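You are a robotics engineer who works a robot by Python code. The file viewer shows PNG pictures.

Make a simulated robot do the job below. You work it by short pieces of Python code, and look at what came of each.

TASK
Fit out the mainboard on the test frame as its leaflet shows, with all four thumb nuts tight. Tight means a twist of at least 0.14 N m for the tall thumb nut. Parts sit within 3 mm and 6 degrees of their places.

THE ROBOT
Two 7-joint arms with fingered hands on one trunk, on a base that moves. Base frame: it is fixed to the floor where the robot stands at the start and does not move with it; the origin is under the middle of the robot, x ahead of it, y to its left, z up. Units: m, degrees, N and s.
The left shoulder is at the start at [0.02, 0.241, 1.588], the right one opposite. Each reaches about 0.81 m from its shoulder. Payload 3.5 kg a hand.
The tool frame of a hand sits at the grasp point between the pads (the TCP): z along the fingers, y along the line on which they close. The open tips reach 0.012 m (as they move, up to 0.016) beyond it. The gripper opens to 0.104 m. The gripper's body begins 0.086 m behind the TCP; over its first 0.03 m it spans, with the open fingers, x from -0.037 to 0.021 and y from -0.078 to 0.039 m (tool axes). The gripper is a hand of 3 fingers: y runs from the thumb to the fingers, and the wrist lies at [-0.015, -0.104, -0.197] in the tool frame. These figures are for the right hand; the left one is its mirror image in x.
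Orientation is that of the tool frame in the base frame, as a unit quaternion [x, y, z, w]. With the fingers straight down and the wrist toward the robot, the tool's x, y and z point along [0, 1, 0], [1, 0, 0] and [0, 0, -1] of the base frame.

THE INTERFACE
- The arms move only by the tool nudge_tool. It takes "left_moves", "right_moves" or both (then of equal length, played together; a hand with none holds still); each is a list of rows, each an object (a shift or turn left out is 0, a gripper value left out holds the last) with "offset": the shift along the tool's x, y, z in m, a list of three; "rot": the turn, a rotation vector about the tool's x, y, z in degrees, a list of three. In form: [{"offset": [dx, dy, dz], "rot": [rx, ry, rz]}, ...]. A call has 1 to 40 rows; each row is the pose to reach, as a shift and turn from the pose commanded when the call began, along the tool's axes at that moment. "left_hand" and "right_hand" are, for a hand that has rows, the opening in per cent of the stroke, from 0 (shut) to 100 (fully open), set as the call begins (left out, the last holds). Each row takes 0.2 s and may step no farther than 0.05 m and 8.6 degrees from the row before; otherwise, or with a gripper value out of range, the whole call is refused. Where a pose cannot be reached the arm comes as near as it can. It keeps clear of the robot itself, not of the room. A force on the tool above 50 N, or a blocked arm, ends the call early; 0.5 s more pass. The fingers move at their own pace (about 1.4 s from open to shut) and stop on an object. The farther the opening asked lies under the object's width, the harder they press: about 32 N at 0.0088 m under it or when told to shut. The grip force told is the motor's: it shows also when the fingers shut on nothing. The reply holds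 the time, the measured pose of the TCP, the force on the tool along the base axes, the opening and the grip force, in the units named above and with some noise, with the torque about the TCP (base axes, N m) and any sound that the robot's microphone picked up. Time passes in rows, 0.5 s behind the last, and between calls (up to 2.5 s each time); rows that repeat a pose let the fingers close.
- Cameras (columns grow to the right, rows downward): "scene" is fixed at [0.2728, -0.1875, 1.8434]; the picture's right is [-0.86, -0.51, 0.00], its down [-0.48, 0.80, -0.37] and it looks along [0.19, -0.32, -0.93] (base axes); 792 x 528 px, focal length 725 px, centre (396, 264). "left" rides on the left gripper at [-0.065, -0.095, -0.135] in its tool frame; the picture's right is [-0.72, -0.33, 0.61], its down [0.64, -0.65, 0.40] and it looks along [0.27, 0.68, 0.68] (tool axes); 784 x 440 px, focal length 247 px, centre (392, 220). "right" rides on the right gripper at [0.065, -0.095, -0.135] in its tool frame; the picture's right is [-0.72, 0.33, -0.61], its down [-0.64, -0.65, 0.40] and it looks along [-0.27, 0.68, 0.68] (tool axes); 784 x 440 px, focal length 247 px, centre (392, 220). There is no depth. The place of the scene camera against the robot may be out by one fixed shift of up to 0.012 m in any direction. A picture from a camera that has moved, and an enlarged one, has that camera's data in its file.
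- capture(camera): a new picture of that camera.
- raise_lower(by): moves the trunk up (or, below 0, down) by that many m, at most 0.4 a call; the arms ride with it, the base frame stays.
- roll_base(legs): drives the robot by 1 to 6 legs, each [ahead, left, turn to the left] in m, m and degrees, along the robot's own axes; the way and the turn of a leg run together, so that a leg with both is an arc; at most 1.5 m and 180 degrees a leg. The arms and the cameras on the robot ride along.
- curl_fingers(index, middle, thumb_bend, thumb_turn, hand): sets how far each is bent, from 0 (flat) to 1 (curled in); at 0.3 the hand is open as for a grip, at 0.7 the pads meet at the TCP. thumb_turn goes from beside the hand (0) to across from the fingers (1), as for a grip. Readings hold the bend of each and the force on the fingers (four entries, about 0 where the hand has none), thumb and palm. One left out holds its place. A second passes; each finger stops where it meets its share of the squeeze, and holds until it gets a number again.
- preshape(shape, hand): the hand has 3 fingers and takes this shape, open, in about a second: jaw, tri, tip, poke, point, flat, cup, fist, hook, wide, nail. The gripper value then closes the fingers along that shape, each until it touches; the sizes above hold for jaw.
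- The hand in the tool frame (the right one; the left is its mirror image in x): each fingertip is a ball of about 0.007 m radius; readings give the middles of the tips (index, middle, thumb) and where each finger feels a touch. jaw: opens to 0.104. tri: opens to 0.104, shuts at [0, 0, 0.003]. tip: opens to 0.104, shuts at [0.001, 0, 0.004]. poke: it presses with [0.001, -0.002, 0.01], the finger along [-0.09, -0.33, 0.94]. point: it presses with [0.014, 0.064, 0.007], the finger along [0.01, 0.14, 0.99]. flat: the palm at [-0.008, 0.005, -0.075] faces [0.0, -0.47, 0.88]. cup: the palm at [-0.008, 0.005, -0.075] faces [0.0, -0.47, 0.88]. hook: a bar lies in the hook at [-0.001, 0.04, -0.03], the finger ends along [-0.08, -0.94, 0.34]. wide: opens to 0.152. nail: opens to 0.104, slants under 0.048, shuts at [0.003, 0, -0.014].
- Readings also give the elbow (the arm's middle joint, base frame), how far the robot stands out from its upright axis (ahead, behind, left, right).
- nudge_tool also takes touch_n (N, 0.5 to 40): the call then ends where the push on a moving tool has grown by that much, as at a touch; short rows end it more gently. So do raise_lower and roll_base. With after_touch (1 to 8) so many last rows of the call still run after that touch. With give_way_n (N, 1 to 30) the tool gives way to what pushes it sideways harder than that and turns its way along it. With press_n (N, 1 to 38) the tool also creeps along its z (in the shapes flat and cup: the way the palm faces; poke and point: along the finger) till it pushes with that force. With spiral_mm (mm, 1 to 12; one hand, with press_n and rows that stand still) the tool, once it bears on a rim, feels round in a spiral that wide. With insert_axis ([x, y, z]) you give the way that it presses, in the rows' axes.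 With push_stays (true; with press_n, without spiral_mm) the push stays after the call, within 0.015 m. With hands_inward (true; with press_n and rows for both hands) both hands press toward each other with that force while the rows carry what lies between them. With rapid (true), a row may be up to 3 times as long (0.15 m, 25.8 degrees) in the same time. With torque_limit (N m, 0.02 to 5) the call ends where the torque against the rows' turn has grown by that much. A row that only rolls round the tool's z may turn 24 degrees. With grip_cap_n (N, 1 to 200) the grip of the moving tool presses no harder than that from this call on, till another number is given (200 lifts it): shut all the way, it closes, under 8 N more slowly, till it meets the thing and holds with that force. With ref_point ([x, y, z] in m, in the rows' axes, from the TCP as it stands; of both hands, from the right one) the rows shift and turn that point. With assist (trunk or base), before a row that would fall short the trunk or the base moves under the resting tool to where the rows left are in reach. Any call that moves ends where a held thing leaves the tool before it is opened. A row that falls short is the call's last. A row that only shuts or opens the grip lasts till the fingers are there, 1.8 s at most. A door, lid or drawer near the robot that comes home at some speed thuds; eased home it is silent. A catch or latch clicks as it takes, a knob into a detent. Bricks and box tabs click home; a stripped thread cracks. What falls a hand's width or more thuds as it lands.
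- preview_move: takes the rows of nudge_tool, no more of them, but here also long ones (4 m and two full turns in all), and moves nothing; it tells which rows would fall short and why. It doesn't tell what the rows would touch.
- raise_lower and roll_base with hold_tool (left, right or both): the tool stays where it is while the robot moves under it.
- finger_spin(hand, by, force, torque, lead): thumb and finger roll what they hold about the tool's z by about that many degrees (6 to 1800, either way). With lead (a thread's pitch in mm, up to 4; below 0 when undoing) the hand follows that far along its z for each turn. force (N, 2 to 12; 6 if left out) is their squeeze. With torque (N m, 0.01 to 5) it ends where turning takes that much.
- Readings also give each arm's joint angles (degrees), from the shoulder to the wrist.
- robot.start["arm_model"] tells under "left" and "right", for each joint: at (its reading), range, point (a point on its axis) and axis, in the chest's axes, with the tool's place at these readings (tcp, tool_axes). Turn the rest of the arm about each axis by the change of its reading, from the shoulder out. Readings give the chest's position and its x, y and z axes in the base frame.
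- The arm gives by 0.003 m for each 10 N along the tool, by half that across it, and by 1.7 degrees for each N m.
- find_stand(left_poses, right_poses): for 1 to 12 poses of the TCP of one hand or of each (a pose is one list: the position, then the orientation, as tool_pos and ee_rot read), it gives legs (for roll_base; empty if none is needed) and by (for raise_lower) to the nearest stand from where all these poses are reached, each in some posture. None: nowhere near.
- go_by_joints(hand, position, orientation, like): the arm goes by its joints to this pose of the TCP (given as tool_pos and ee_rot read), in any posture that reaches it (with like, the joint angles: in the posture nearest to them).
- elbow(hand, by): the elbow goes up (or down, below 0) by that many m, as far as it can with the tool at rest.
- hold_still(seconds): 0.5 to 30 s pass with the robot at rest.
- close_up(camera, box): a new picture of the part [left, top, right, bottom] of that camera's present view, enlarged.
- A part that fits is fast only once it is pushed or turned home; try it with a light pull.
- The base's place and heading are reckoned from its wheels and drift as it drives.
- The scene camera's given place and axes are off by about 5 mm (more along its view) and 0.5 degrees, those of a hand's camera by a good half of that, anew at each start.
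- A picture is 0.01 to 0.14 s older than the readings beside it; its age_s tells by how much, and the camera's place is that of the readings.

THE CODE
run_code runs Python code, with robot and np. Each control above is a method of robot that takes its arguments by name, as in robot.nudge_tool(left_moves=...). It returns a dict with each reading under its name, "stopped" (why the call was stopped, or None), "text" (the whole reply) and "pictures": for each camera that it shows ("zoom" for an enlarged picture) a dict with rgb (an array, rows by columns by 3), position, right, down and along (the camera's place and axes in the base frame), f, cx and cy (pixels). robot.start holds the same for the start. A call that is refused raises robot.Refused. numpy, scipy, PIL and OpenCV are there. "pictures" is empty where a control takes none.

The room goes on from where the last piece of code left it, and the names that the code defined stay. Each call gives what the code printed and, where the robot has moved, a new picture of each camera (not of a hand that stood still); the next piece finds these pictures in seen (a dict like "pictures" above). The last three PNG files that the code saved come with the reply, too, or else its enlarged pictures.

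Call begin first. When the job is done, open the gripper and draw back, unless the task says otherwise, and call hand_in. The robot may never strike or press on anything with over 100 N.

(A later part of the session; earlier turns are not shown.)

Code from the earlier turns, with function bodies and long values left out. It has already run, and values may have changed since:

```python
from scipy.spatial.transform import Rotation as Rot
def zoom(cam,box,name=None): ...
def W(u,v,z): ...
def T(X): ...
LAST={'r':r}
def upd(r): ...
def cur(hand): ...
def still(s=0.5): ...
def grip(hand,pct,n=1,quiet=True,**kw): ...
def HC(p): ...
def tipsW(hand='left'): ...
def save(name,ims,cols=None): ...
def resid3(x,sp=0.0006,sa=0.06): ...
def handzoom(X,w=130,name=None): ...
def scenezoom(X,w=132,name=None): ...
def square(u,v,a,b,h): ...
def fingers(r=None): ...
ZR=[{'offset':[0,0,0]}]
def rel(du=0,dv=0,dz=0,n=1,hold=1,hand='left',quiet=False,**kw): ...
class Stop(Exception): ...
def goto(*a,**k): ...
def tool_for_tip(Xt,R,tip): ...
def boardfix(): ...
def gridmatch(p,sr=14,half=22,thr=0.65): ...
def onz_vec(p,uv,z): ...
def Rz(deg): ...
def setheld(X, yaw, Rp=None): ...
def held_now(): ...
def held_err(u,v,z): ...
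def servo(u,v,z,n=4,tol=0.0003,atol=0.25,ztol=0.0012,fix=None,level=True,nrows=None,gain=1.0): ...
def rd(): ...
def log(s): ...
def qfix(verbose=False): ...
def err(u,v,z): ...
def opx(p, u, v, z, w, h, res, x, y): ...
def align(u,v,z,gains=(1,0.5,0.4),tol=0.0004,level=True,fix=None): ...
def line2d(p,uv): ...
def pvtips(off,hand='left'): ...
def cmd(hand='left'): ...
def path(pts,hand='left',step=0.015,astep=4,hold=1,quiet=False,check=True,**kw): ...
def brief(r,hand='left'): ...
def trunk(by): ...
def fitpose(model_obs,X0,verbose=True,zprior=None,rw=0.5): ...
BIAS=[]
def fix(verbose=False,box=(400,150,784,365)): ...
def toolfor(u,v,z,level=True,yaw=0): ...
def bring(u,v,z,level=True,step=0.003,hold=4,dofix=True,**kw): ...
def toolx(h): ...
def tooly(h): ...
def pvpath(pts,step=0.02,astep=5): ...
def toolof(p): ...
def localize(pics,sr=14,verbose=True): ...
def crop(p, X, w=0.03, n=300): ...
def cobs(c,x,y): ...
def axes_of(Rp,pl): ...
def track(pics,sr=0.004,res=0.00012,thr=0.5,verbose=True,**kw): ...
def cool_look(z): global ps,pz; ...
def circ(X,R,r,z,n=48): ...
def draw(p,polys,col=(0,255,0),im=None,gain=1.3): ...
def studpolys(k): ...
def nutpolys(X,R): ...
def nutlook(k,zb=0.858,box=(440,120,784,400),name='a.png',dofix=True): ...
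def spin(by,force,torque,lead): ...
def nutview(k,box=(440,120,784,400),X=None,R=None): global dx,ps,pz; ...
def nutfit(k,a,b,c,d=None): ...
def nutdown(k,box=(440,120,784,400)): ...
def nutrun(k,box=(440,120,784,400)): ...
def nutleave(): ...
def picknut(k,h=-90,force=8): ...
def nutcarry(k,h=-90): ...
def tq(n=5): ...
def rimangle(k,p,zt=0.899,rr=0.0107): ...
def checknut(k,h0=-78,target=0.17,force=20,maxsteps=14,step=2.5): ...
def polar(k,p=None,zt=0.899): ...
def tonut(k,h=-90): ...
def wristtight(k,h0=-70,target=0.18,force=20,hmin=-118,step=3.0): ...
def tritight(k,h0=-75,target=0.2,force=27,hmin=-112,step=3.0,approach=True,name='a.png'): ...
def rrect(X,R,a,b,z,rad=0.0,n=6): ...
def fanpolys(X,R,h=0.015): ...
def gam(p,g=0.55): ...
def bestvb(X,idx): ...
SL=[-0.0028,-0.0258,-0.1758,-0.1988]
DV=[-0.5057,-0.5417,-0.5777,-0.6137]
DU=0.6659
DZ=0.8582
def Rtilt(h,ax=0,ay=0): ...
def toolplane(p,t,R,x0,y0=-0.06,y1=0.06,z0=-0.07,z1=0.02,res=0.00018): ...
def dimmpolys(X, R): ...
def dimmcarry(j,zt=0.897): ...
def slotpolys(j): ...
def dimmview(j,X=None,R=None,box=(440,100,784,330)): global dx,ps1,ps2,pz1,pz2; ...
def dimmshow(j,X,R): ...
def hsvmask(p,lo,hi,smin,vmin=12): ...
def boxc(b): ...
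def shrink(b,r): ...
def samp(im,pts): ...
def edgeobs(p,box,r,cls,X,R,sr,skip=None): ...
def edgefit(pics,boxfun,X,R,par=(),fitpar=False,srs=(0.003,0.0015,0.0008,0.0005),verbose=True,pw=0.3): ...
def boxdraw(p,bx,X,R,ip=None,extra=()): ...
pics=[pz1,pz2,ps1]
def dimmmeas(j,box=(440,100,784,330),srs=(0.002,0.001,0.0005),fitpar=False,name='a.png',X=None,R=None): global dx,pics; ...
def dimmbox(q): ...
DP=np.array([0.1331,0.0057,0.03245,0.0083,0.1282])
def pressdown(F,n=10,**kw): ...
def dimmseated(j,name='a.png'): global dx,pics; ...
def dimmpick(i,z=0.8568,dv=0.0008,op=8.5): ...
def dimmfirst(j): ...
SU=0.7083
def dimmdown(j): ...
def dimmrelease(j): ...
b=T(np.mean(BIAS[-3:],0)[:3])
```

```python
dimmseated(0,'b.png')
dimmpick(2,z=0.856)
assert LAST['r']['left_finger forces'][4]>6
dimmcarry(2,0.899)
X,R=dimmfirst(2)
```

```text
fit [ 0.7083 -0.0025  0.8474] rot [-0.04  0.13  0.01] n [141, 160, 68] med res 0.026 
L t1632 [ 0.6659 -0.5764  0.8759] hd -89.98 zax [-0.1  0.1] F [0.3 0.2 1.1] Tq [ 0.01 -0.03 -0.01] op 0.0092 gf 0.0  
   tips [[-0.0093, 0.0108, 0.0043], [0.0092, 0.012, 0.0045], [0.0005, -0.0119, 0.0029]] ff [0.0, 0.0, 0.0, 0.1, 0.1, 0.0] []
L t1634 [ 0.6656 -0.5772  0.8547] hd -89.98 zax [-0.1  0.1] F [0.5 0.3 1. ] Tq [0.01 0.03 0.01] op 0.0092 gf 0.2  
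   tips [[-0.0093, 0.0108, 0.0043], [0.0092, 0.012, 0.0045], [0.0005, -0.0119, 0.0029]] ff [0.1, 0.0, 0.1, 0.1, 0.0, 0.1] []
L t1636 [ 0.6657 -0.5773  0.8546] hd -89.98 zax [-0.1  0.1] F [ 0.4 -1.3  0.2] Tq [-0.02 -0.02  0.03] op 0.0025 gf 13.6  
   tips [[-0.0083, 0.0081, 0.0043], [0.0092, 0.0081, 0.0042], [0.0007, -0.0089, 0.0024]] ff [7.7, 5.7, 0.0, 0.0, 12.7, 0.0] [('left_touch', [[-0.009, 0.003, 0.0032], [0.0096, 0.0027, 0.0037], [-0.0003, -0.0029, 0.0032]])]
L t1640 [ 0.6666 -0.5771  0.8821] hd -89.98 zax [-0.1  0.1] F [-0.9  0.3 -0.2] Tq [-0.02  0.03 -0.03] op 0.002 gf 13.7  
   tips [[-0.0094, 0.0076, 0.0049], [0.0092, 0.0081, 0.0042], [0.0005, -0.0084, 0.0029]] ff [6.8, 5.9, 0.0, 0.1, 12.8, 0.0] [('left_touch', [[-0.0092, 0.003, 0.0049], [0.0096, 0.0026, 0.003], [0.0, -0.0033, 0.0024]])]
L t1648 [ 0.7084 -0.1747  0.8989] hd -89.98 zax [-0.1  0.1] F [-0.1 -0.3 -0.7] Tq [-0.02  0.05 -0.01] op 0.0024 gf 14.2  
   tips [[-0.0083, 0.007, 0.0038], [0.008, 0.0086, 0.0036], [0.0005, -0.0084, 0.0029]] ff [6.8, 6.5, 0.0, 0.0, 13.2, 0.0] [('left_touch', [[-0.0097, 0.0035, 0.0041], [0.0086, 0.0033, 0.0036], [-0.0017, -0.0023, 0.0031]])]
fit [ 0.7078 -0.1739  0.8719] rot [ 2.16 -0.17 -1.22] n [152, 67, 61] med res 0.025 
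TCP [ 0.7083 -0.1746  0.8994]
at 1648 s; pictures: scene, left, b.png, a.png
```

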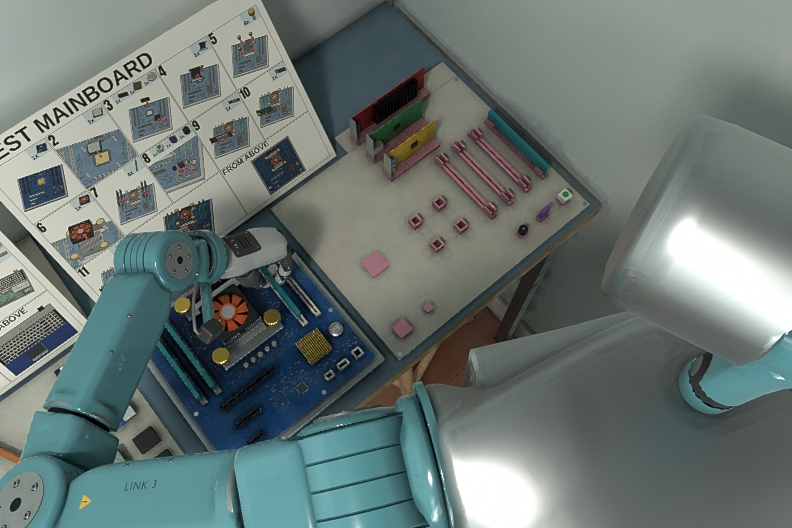

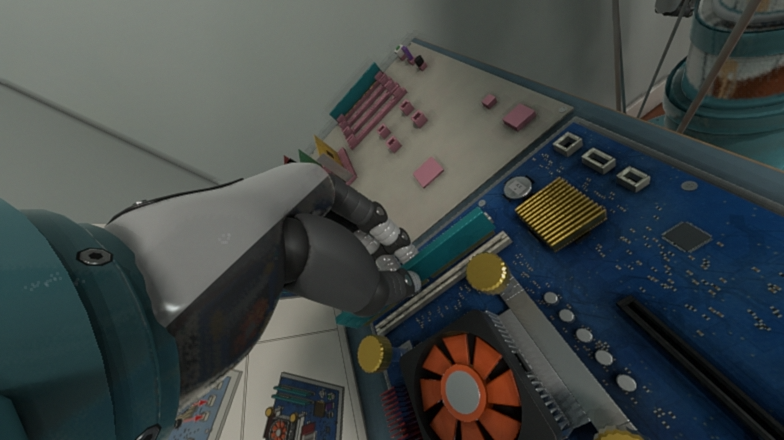

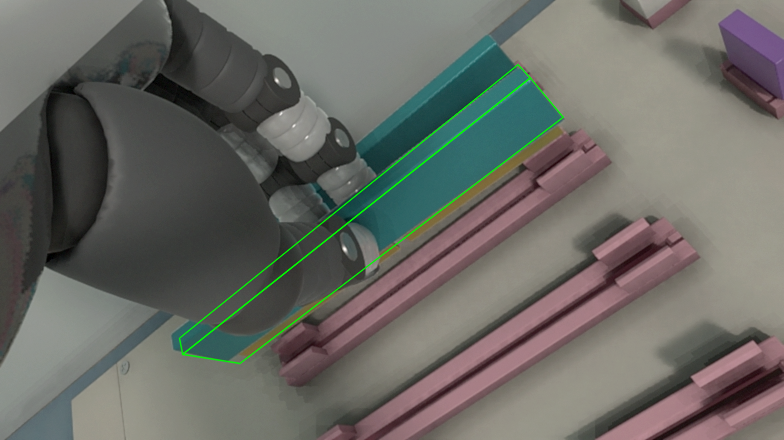

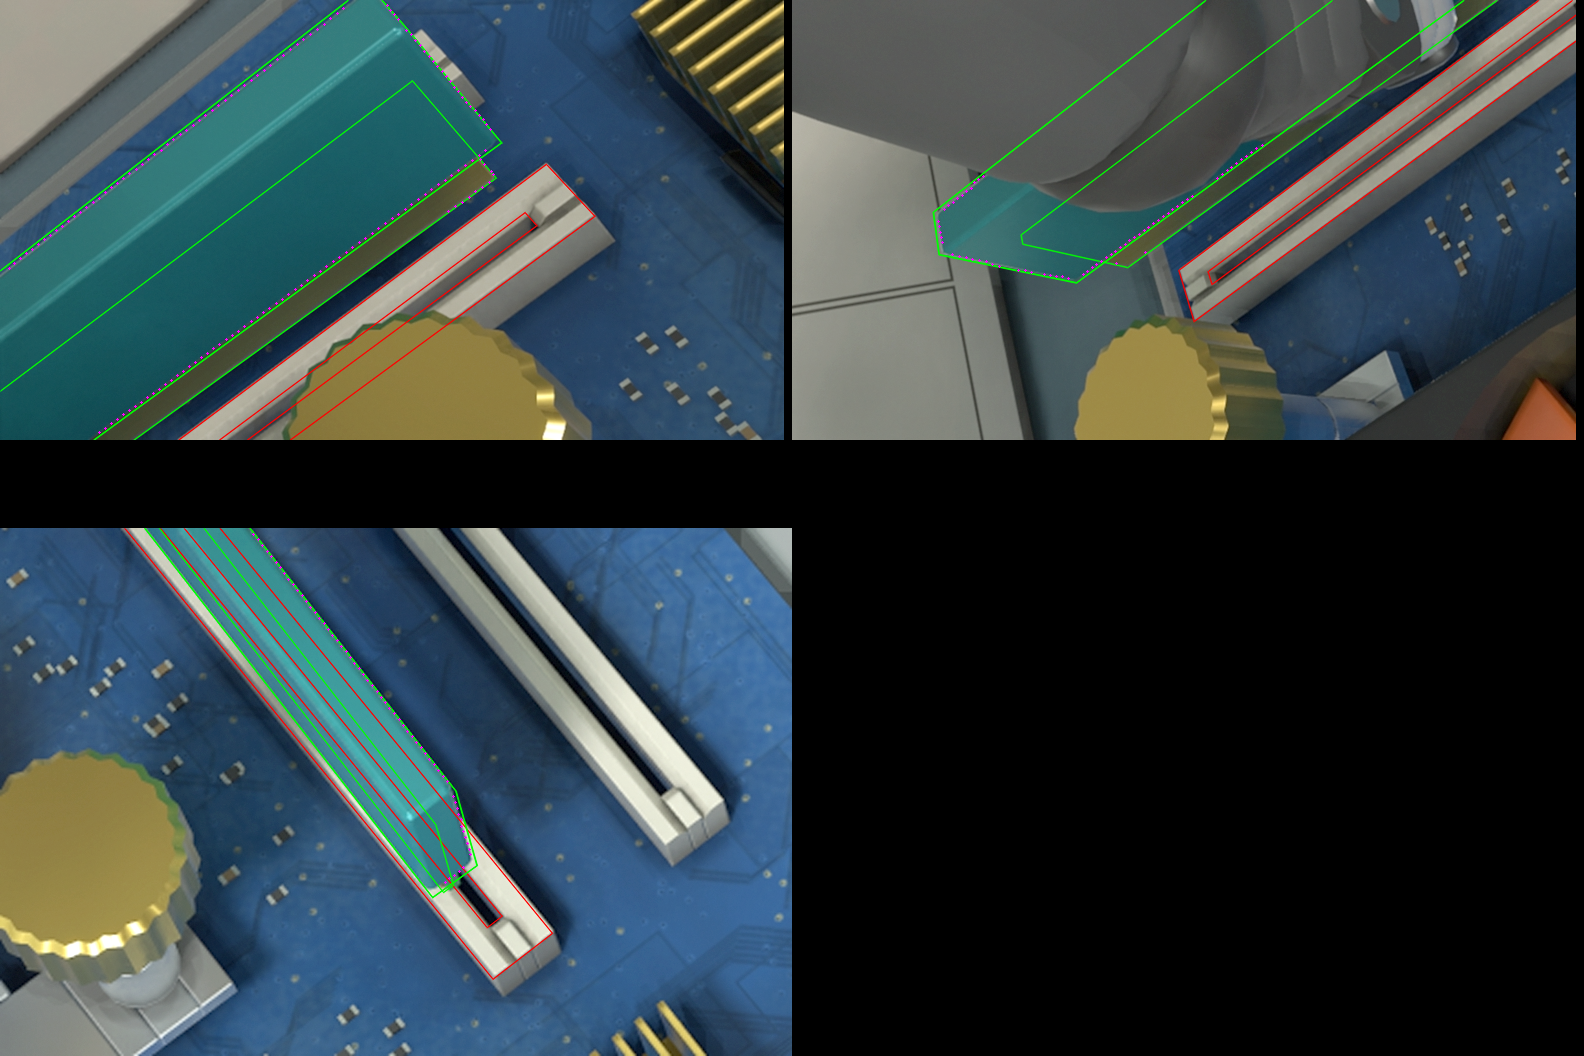

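```python
e,ea=dimmdown(2)
```

```text
fit [ 0.7081 -0.1774  0.8574] rot [-0.28 -0.41  0.34] n [161, 116, 57] med res 0.033 
  err mm [ 0.2   1.6  -0.88] deg [ 0.28  0.41 -0.34]
fit [ 0.7078 -0.1771  0.8573] rot [ 0.07 -0.04  0.39] n [160, 115, 57] med res 0.033 
  err mm [ 0.5   1.29 -0.83] deg [-0.07  0.04 -0.39]
fit [ 0.7077 -0.1758  0.8561] rot [-0.15 -0.03 -0.08] n [141, 120, 51] med res 0.052 
  err mm [0.61 0.02 0.35] deg [0.15 0.03 0.08]
L t1655 [ 0.7077 -0.1754  0.8799] hd -89.63 zax [-0.7 -2. ] F [ 0.7 -1.   0.2] Tq [-0.01  0.01  0.01] op 0.0023 gf 13.6 TOUCH stopped in row 7 ( 
L t1656 [ 0.7076 -0.1754  0.8799] hd -89.63 zax [-0.7 -2. ] F [-0.1 -0.  -0.2] Tq [0.01 0.03 0.01] op 0.0023 gf 13.6  
   tips [[-0.0083, 0.007, 0.0038], [0.008, 0.0086, 0.0036], [-0.0009, -0.0076, 0.0029]] ff [6.4, 6.6, 0.0, 0.0, 12.9, 0.0] [('left_touch', [[-0.0089, 0.003, 0.0038], [0.0078, 0.0035, 0.0026], [-0.0006, -0.0032, 0.0027]])]
fit [ 0.7079 -0.1762  0.853 ] rot [-1.01  0.29  0.19] n [136, 119, 52] med res 0.034 
  err mm [ 0.36  0.45 -0.64] deg [ 1.01 -0.29 -0.19]
at 1655 s; pictures: scene, left, a.png
```

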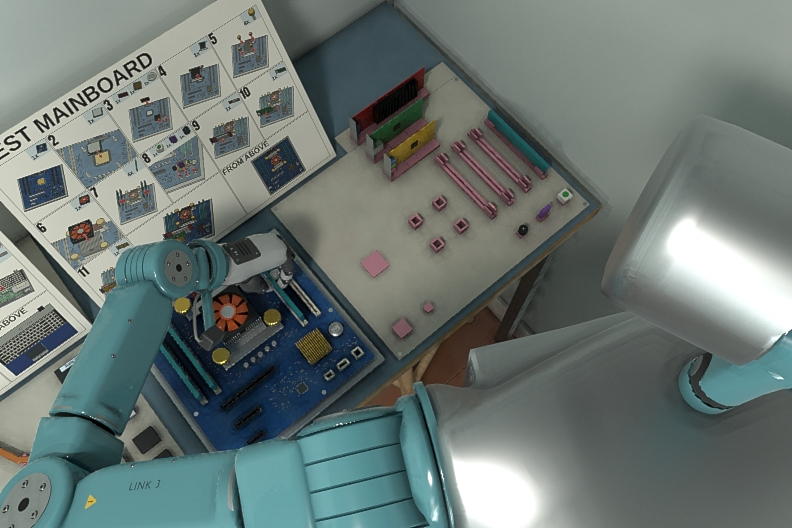

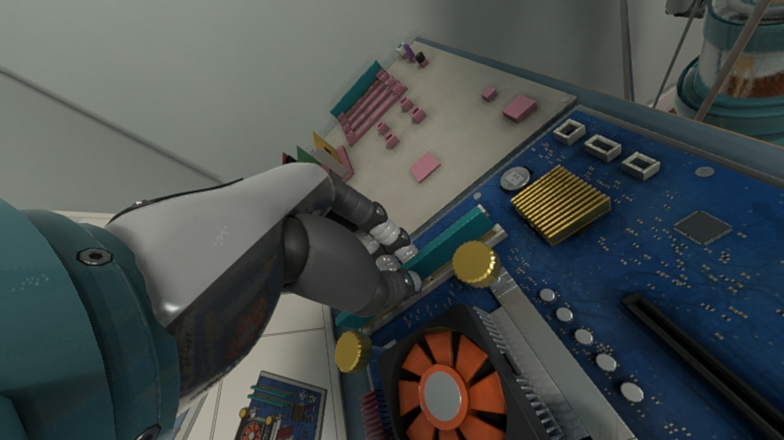

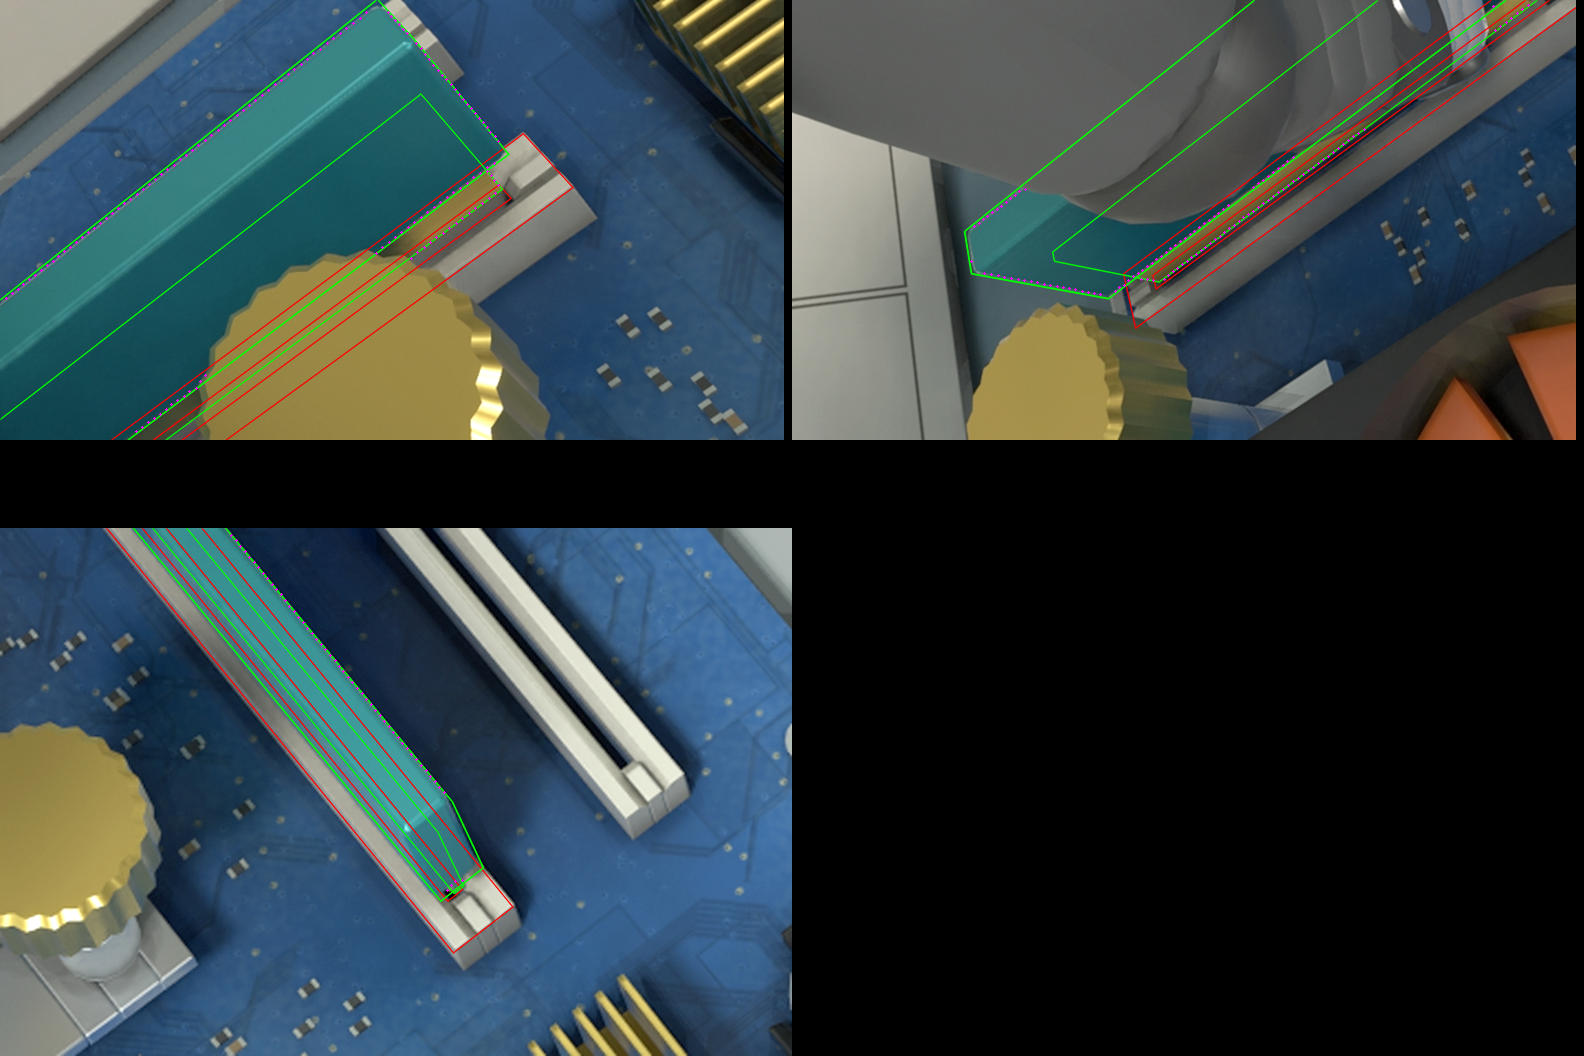

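```python
def dimmpress(j):
    r=pressdown(7,n=6)
    r=upd(robot.nudge_tool(left_moves=ZR*3,left_hand=0,grip_cap_n=21))
    for F in (14,19,23,25):
        X,R=dimmmeas(j,srs=(0.004,0.002,0.0006));e,ea=err(SU,SL[j],0.8474)
        assert abs(e[1])<0.0009 and abs(e[0])<0.001
        f=T(np.array(still(0.5)['left_mean force']))
        dv=-np.radians(ea[0])*0.028+0.0006;du=np.clip(f[0]*0.0003,-0.001,0.001)
        if abs(dv)>0.0005 or abs(du)>0.0005: r=rel(du=du,dv=float(np.clip(dv,-0.003,0.003)),n=2,hold=1)
        r=pressdown(F,n=9)
        if 'snap' in r['text']: break
    X,R=dimmmeas(j,srs=(0.004,0.002,0.0006));e,ea=err(SU,SL[j],0.8474)
    return 'snap' in r['text']
print(dimmpress(2))
```

```text
L t1657 [ 0.7079 -0.1757  0.8792] hd -89.52 zax [-0.6 -2.1] F [-2.2 -0.3  6.9] Tq [-0.01 -0.   -0.03] op 0.0026 gf 14.4  
   tips [[-0.0083, 0.007, 0.0038], [0.0093, 0.0075, 0.004], [0.0002, -0.0076, 0.0024]] ff [7.0, 6.6, 0.0, 0.0, 13.2, 0.0] [('left_touch', [[-0.0086, 0.002, 0.0038], [0.0099, 0.0033, 0.0026], [-0.0013, -0.0032, 0.0024]])]
fit [ 0.7082 -0.1762  0.8522] rot [0.53 0.48 0.13] n [129, 122, 64] med res 0.036 
  err mm [ 0.09  0.42 -4.75] deg [-0.53 -0.48 -0.13]
L t1660 [ 0.7074 -0.1759  0.8784] hd -89.52 zax [-0.6 -2.2] F [-3.1 -1.1  4.9] Tq [ 0.   -0.01 -0.03] op 0.0013 gf 21.1  
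L t1662 [ 0.7089 -0.1752  0.8758] hd -89.40 zax [-0.7 -2.3] F [-3.3  0.1 14.4] Tq [-0.04  0.05 -0.01] op 0.0022 gf 20.8  
   tips [[-0.0083, 0.0064, 0.0039], [0.0093, 0.0085, 0.0033], [0.0004, -0.0083, 0.0017]] ff [11.9, 10.3, 0.0, 0.0, 21.9, 0.1] [('left_touch', [[-0.0076, 0.0032, 0.0045], [0.0101, 0.003, 0.0023], [0.0002, -0.0024, 0.0028]])]
fit [ 0.7085 -0.1761  0.8509] rot [0.05 1.01 0.12] n [124, 133, 61] med res 0.049 
  err mm [-0.18  0.3  -3.47] deg [-0.05 -1.01 -0.12]
L t1663 [ 0.7089 -0.1752  0.8758] hd -89.40 zax [-0.5 -2.3] F [-1.5 -0.4 13.9] Tq [0.01 0.07 0.01] op 0.0022 gf 21.0  
L t1665 [ 0.7092 -0.1754  0.8748] hd -89.41 zax [-0.3 -2.4] F [-0.9 -0.2 18.2] Tq [-0.    0.07  0.01] op 0.0024 gf 21.2  
   tips [[-0.0083, 0.0064, 0.0039], [0.0093, 0.0085, 0.0033], [0.0002, -0.0067, 0.0016]] ff [12.6, 10.9, 0.1, 0.1, 23.6, 0.1] [('left_touch', [[-0.0075, 0.0023, 0.004], [0.0084, 0.0038, 0.0035], [0.0, -0.003, 0.0028]])]
fit [ 0.7086 -0.1761  0.8489] rot [0.76 1.44 0.18] n [118, 75, 55] med res 0.043 
  err mm [-0.27  0.34 -1.47] deg [-0.76 -1.44 -0.18]
L t1666 [ 0.7092 -0.1753  0.8745] hd -89.41 zax [-0.3 -2.4] F [-1.8 -0.3 17.8] Tq [-0.02  0.06  0.04] op 0.0024 gf 21.1  
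L t1668 [ 0.7089 -0.1743  0.8717] hd -89.41 zax [-0.3 -2.4] F [-2.2  1.5 21.9] Tq [-0.01  0.04 -0.02] op 0.0026 gf 21.0  ['heard: snap']
   tips [[-0.0083, 0.0064, 0.0039], [0.0093, 0.0085, 0.0033], [0.0002, -0.0067, 0.0016]] ff [12.6, 11.5, 0.0, 0.0, 25.3, 0.0] [('left_touch', [[-0.0075, 0.003, 0.0026], [0.0097, 0.003, 0.003], [0.0007, -0.0034, 0.0033]])]
fit [ 0.7087 -0.1784  0.8468] rot [-3.17 -0.35  0.29] n [96, 66, 47] med res 0.047 
  err mm [-0.43  2.59  0.59] deg [ 3.17  0.35 -0.29]
True
at 1668 s; pictures: scene, left, a.png
```

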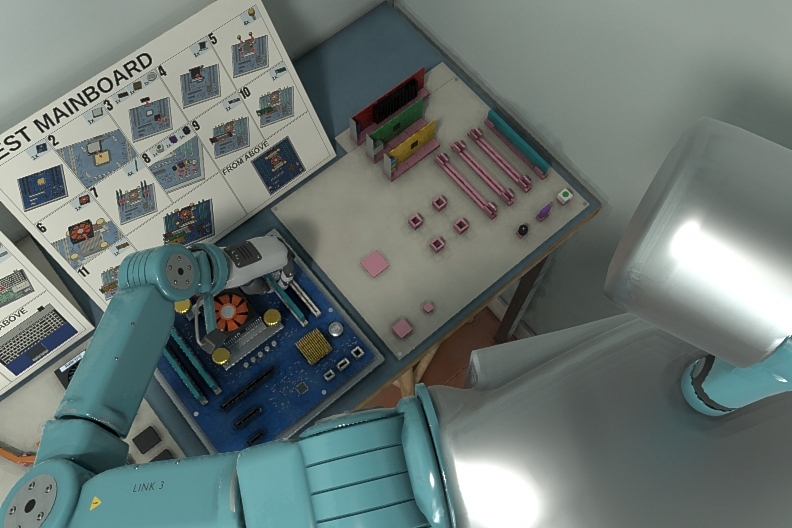

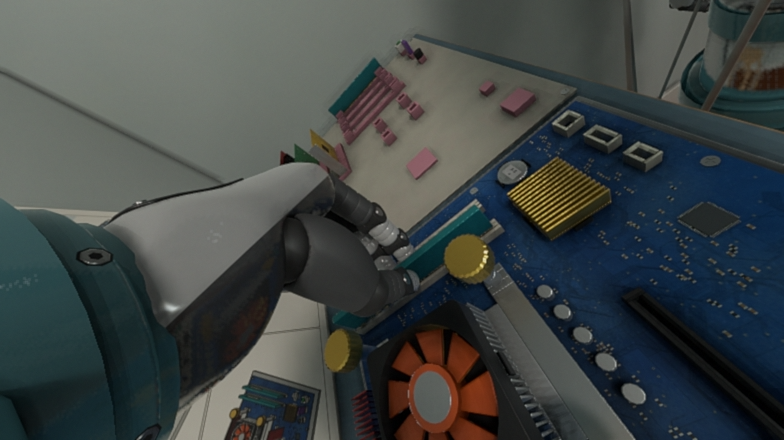

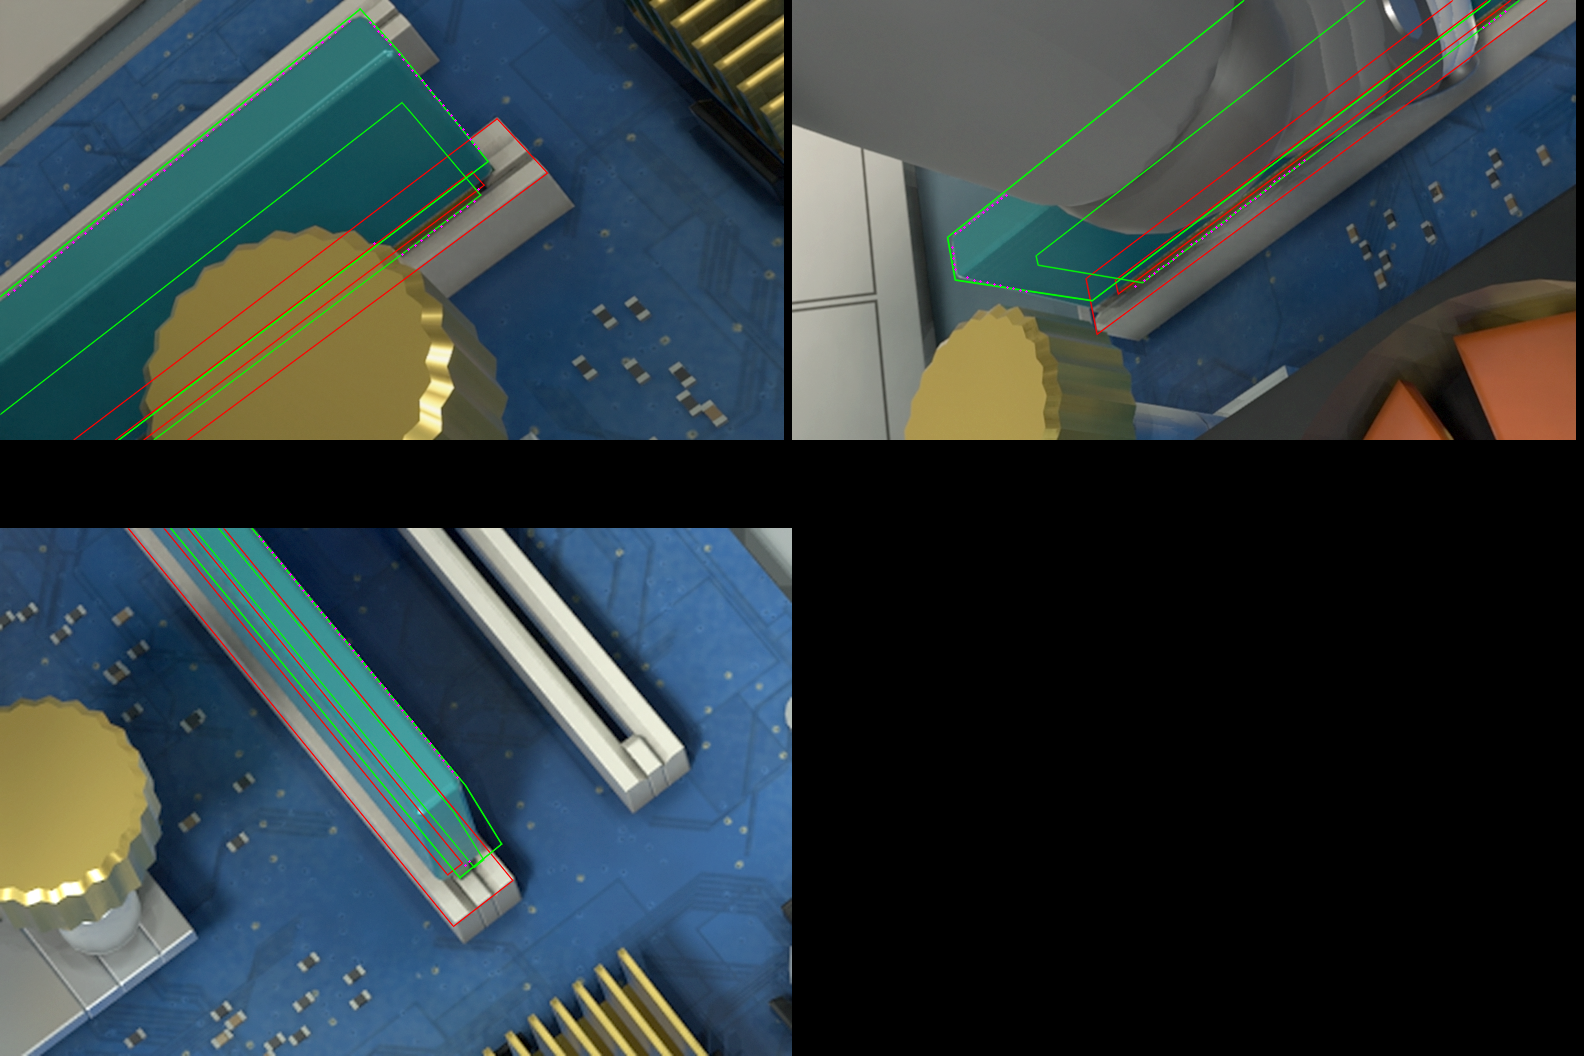

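```python
def dimmrelease(j,op=7.5):
    F=still(0.5)['left_mean force'][2]
    r=rel(dz=min(max(F-6,0)*0.0003,0.005),n=2,hold=1)
    r=grip('left',op,n=4,quiet=False);fingers()
    r=rel(dz=0.035,n=9,hold=2,touch_n=5);fingers()
    dimmseated(j)
dimmrelease(2,13)
```

```text
L t1669 [ 0.7088 -0.1739  0.8722] hd -89.52 zax [-0.4 -2.3] F [-1.3 -1.  14.2] Tq [-0.03 -0.    0.  ] op 0.0026 gf 21.2  
L t1672 [ 0.7101 -0.1761  0.8732] hd -89.52 zax [-0.4 -2.3] F [-0.3 -0.9 -0.1] Tq [ 0.03 -0.02 -0.02] op 0.0133 gf 0.1  
   tips [[-0.0092, 0.0143, 0.0037], [0.0087, 0.0119, 0.0039], [-0.0006, -0.0155, 0.003]] ff [0.0, 0.0, 0.0, 0.0, 0.1, 0.1] []
L t1674 [ 0.7085 -0.1735  0.9013] hd -89.51 zax [-0.8 -2. ] F [-0.5  0.5 -0.3] Tq [ 0.02 -0.02 -0.01] op 0.0133 gf 0.1  
   tips [[-0.0092, 0.0143, 0.0037], [0.0087, 0.0119, 0.0039], [-0.0006, -0.0155, 0.003]] ff [0.0, 0.1, 0.0, 0.0, 0.0, 0.0] []
fit [ 0.7087 -0.1762  0.8469] rot [-0.46 -0.32  0.17] n [117, 66, 47] med res 0.028
at 1674 s; pictures: scene, left, a.png
```

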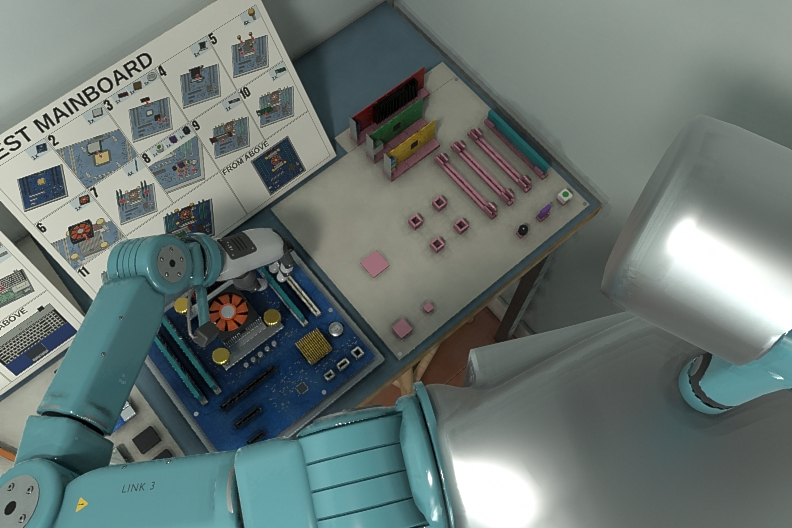

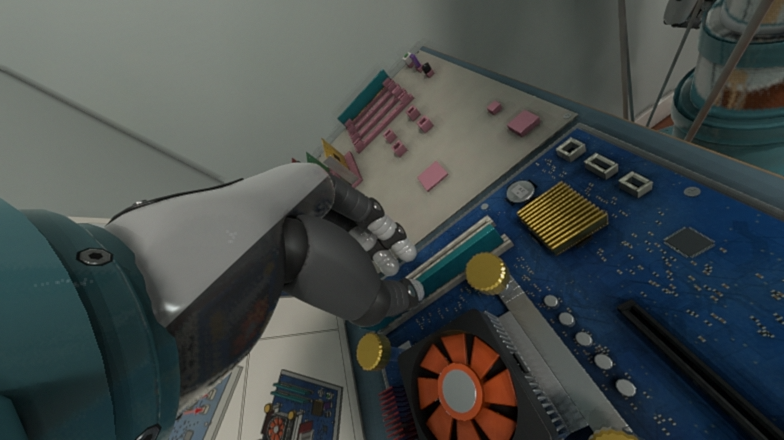

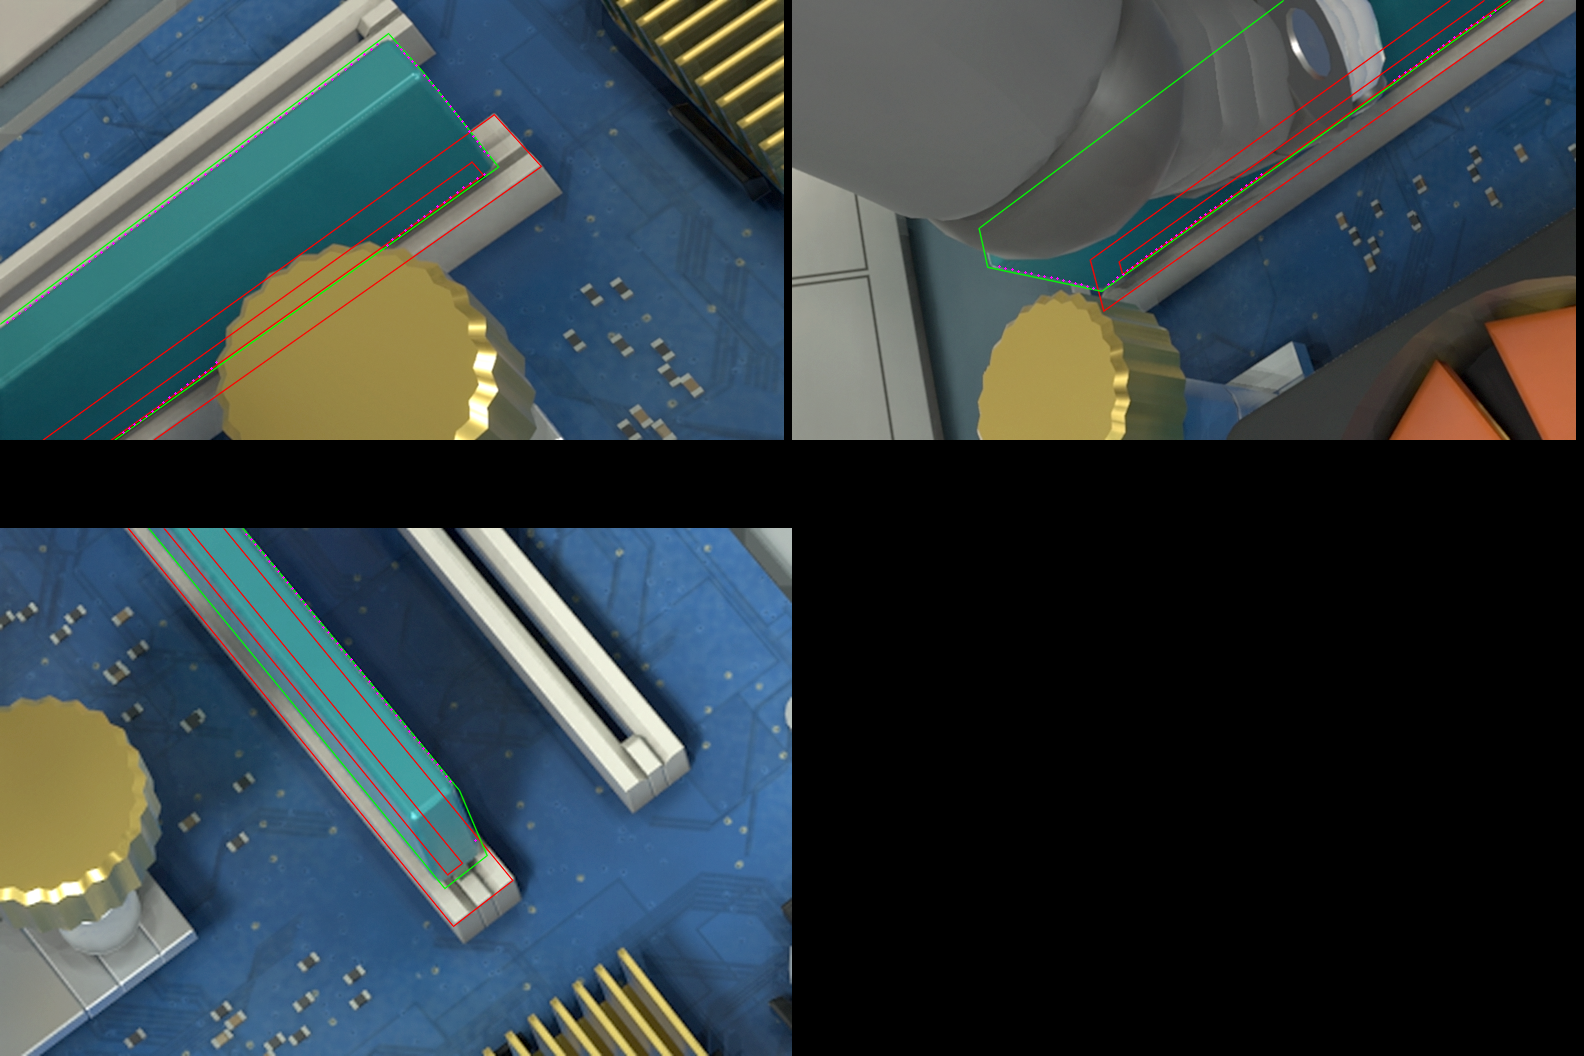

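```python
p=T(cmd()[0])
r=path([(p[0],p[1],0.93,None,0.012),(p[0],p[1]-0.02,0.94,-90,0.012)],hold=0,quiet=True)
grip('left',8.5,n=3)
r=path([(DU,-0.36,0.94,-90,0.025),(DU,-0.585,0.92,-90,0.025),(DU,-0.585,0.88,-90,0.01)],hold=2);fingers()
r=path([(DU,DV[3]+0.0005,0.878,-90,0.002)],hold=3,touch_n=2.0);fingers()
p=HC(zoom('left',[300,150,560,340]));save('a.png',draw(gam(p,0.7),dimmpolys(W(DU,DV[3],DZ),np.eye(3)),gain=1.1))
ps=scenezoom(W(DU,DV[3]-0.02,0.9),150,'b.png')
```

```text
L t1682 [ 0.6656 -0.585   0.8793] hd -90.09 zax [0.2 0.2] F [ 0.4  1.  -0.4] Tq [-0.01  0.01  0.01] op 0.0103 gf 0.1  
   tips [[-0.0089, 0.012, 0.0036], [0.0095, 0.0124, 0.0038], [-0.0003, -0.0121, 0.0035]] ff [0.0, 0.0, 0.0, 0.1, 0.0, 0.0] []
L t1686 [ 0.6667 -0.6135  0.8763] hd -89.98 zax [0.2 0. ] F [ 0.4 -1.   0. ] Tq [ 0.02  0.02 -0.02] op 0.0103 gf 0.1  
   tips [[-0.0089, 0.012, 0.0036], [0.0095, 0.0124, 0.0038], [-0.0003, -0.0121, 0.0035]] ff [0.0, 0.1, 0.0, 0.0, 0.1, 0.0] []
at 1686 s; pictures: scene, left, a.png, b.png
```

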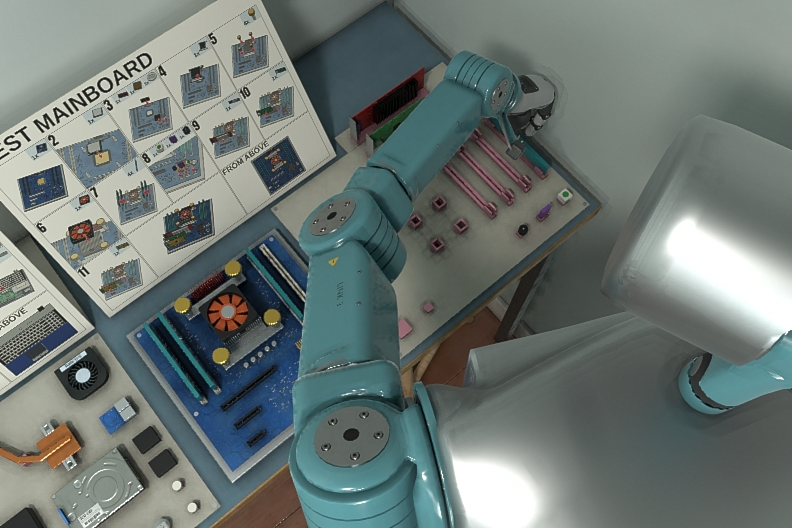

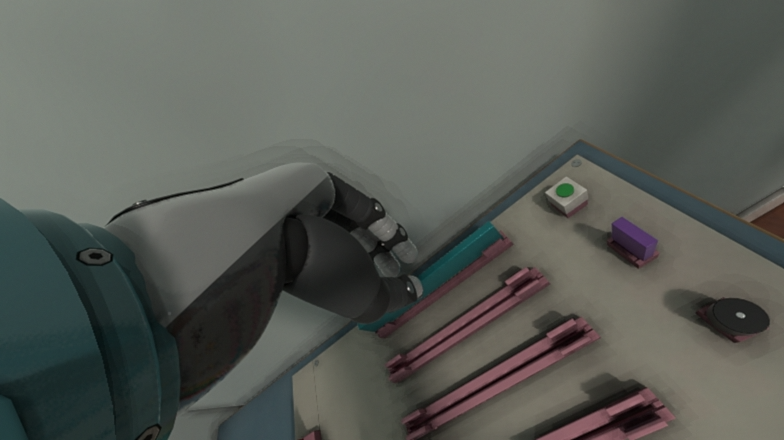

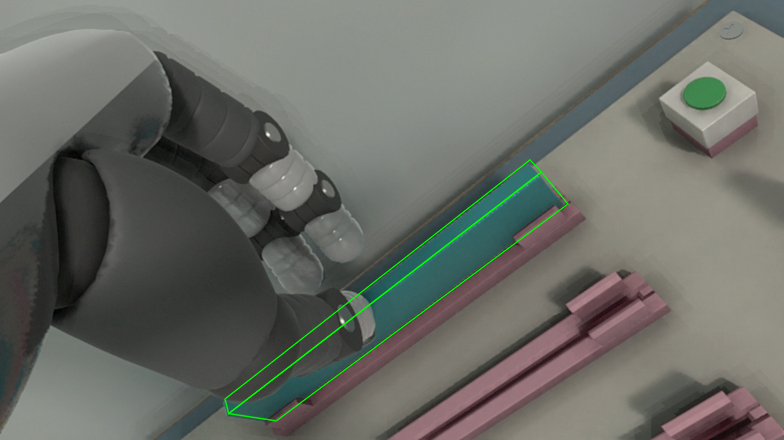

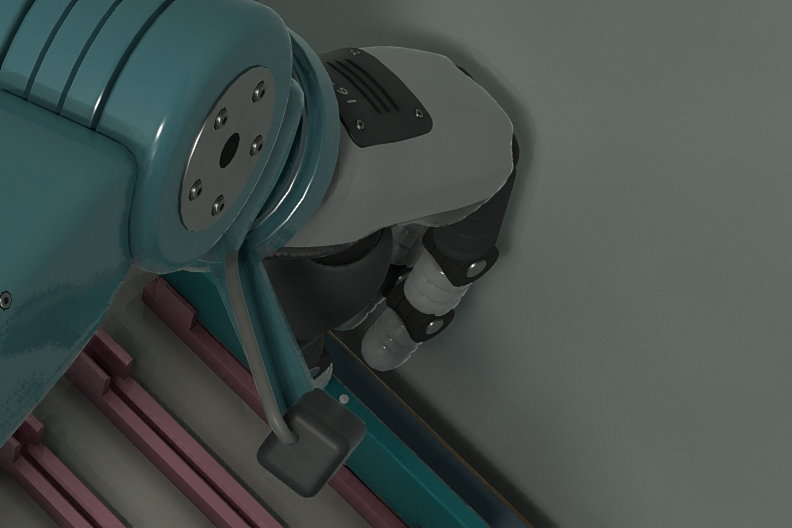

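```python
v=DV[3]+0.0005
r=path([(DU,v,0.8572,-90,0.0025)],hold=3,touch_n=2.5);fingers();assert not r['stopped']
print(T(cur('left')[0]))
r=upd(robot.nudge_tool(left_moves=ZR*6,left_hand=0,grip_cap_n=14));brief(r);fingers()
r=rel(dz=0.006,n=4,hold=1,touch_n=6,quiet=True);assert not r['stopped']
r=rel(dz=0.022,n=7,hold=2,touch_n=6);fingers();assert not r['stopped']
r=rel(dv=0.02,n=5,hold=1);fingers()
t,R=cur('left')
p=HC(zoom('left',[310,180,540,360]));save('b.png',draw(gam(p,0.7),dimmpolys(t+[0,0,0.002],np.eye(3)),gain=1.1))
```

```text
L t1688 [ 0.6667 -0.6143  0.857 ] hd -89.98 zax [0.2 0. ] F [ 0.5 -0.3  0.9] Tq [-0.02  0.02  0.01] op 0.0103 gf 0.1  
   tips [[-0.0089, 0.012, 0.0036], [0.0095, 0.0124, 0.0038], [-0.0003, -0.0121, 0.0035]] ff [0.0, 0.1, 0.0, 0.0, 0.0, 0.0] []
[ 0.6667 -0.6143  0.857 ]
L t1690 [ 0.6668 -0.6142  0.8569] hd -89.98 zax [0.2 0. ] F [-0.7 -0.1  0.3] Tq [-0.03  0.01  0.  ] op 0.0014 gf 13.8  
   tips [[-0.0084, 0.007, 0.0042], [0.0088, 0.007, 0.0036], [0.0007, -0.0078, 0.0036]] ff [6.5, 6.4, 0.0, 0.0, 12.4, 0.0] [('left_touch', [[-0.0091, 0.0039, 0.0034], [0.0086, 0.0028, 0.0037], [0.0001, -0.0031, 0.0029]])]
L t1693 [ 0.6657 -0.6132  0.8836] hd -89.98 zax [0.2 0.2] F [-0.3 -0.2 -0.6] Tq [ 0.01 -0.01 -0.02] op 0.0017 gf 14.1  
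   tips [[-0.0075, 0.0071, 0.0037], [0.0088, 0.007, 0.0036], [0.0007, -0.0078, 0.0036]] ff [6.2, 6.8, 0.0, 0.1, 13.1, 0.0] [('left_touch', [[-0.0084, 0.0038, 0.0042], [0.0091, 0.0021, 0.0041], [0.0005, -0.0031, 0.0037]])]
L t1695 [ 0.6665 -0.5933  0.8829] hd -89.98 zax [0.2 0. ] F [ 0.2 -0.3 -1.2] Tq [ 0.01 -0.01  0.02] op 0.0017 gf 14.3  
   tips [[-0.0075, 0.0071, 0.0037], [0.0088, 0.007, 0.0036], [0.0007, -0.0078, 0.0036]] ff [6.3, 6.8, 0.1, 0.1, 13.1, 0.0] [('left_touch', [[-0.0094, 0.0034, 0.0038], [0.0092, 0.003, 0.0036], [0.0, -0.003, 0.0024]])]
at 1695 s; pictures: scene, left, b.png
```

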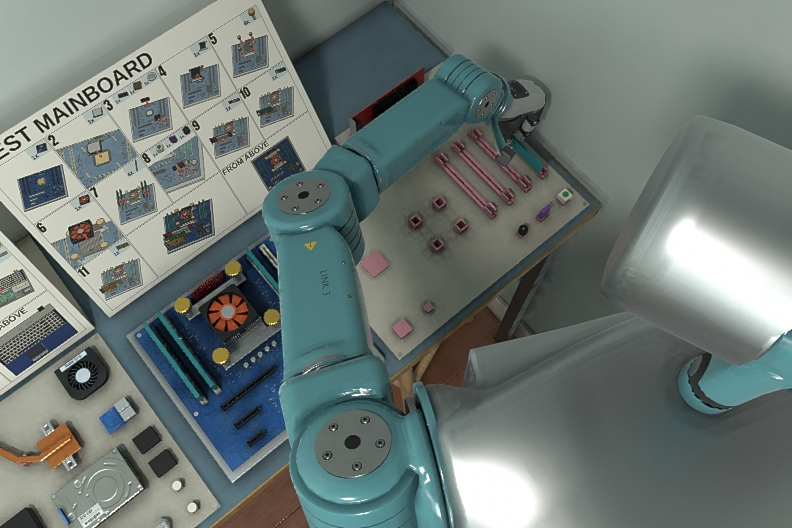

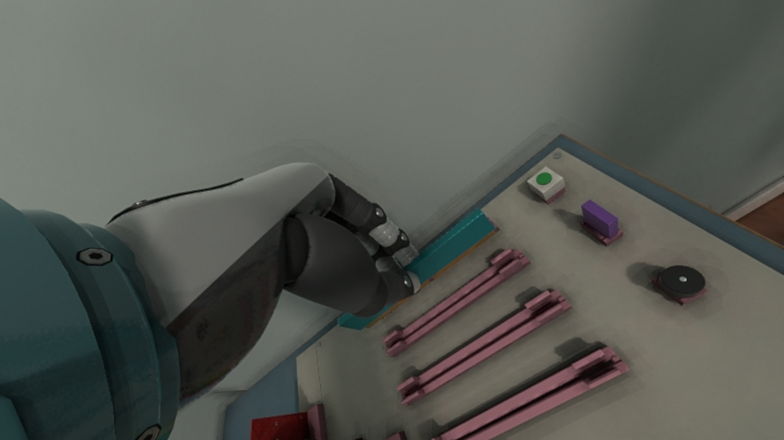

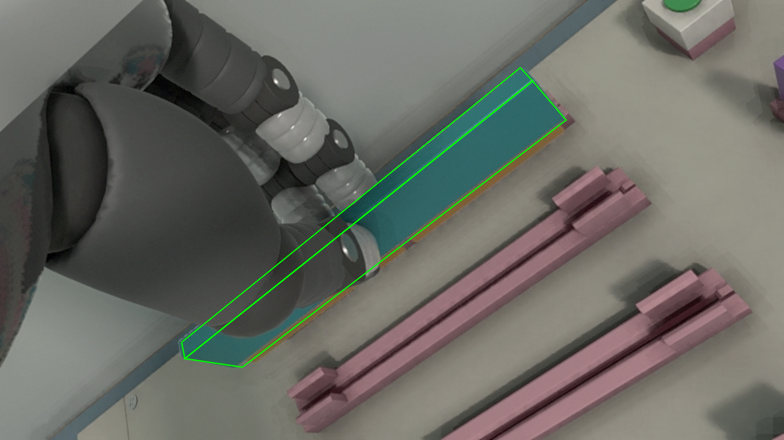

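```python
SM={'buz':(0.550,-0.520),'tpm':(0.55,-0.565),'btn':(0.550,-0.608)}
PS1={k:handzoom(W(*SM[k],0.838),90) for k in SM}
PS0={k:scenezoom(W(*SM[k],0.838),44) for k in SM}
save('b.png',[gam(PS1[k],0.7)['rgb'][::1,132:652] for k in SM]+[gam(PS0[k],0.7)['rgb'][44:484,136:656] for k in SM],3)
dimmcarry(3,0.901)
X,R=dimmfirst(3)
```

```text
L t1703 [ 0.707  -0.1967  0.9003] hd -89.98 zax [0.2 0.2] F [-0.9  0.5 -0.2] Tq [ 0.03  0.01 -0.01] op 0.0017 gf 13.8  
   tips [[-0.0105, 0.0068, 0.0041], [0.0088, 0.0079, 0.0043], [-0.0002, -0.0082, 0.0021]] ff [6.5, 6.9, 0.0, 0.0, 13.1, 0.0] [('left_touch', [[-0.0092, 0.0033, 0.003], [0.0088, 0.0028, 0.0038], [0.0003, -0.0031, 0.0025]])]
fit [ 0.7069 -0.1961  0.8699] rot [ 3.15 -0.44 -1.1 ] n [143, 78, 58] med res 0.018 
TCP [ 0.7072 -0.1973  0.9003]
at 1703 s; pictures: scene, left, b.png, a.png
```

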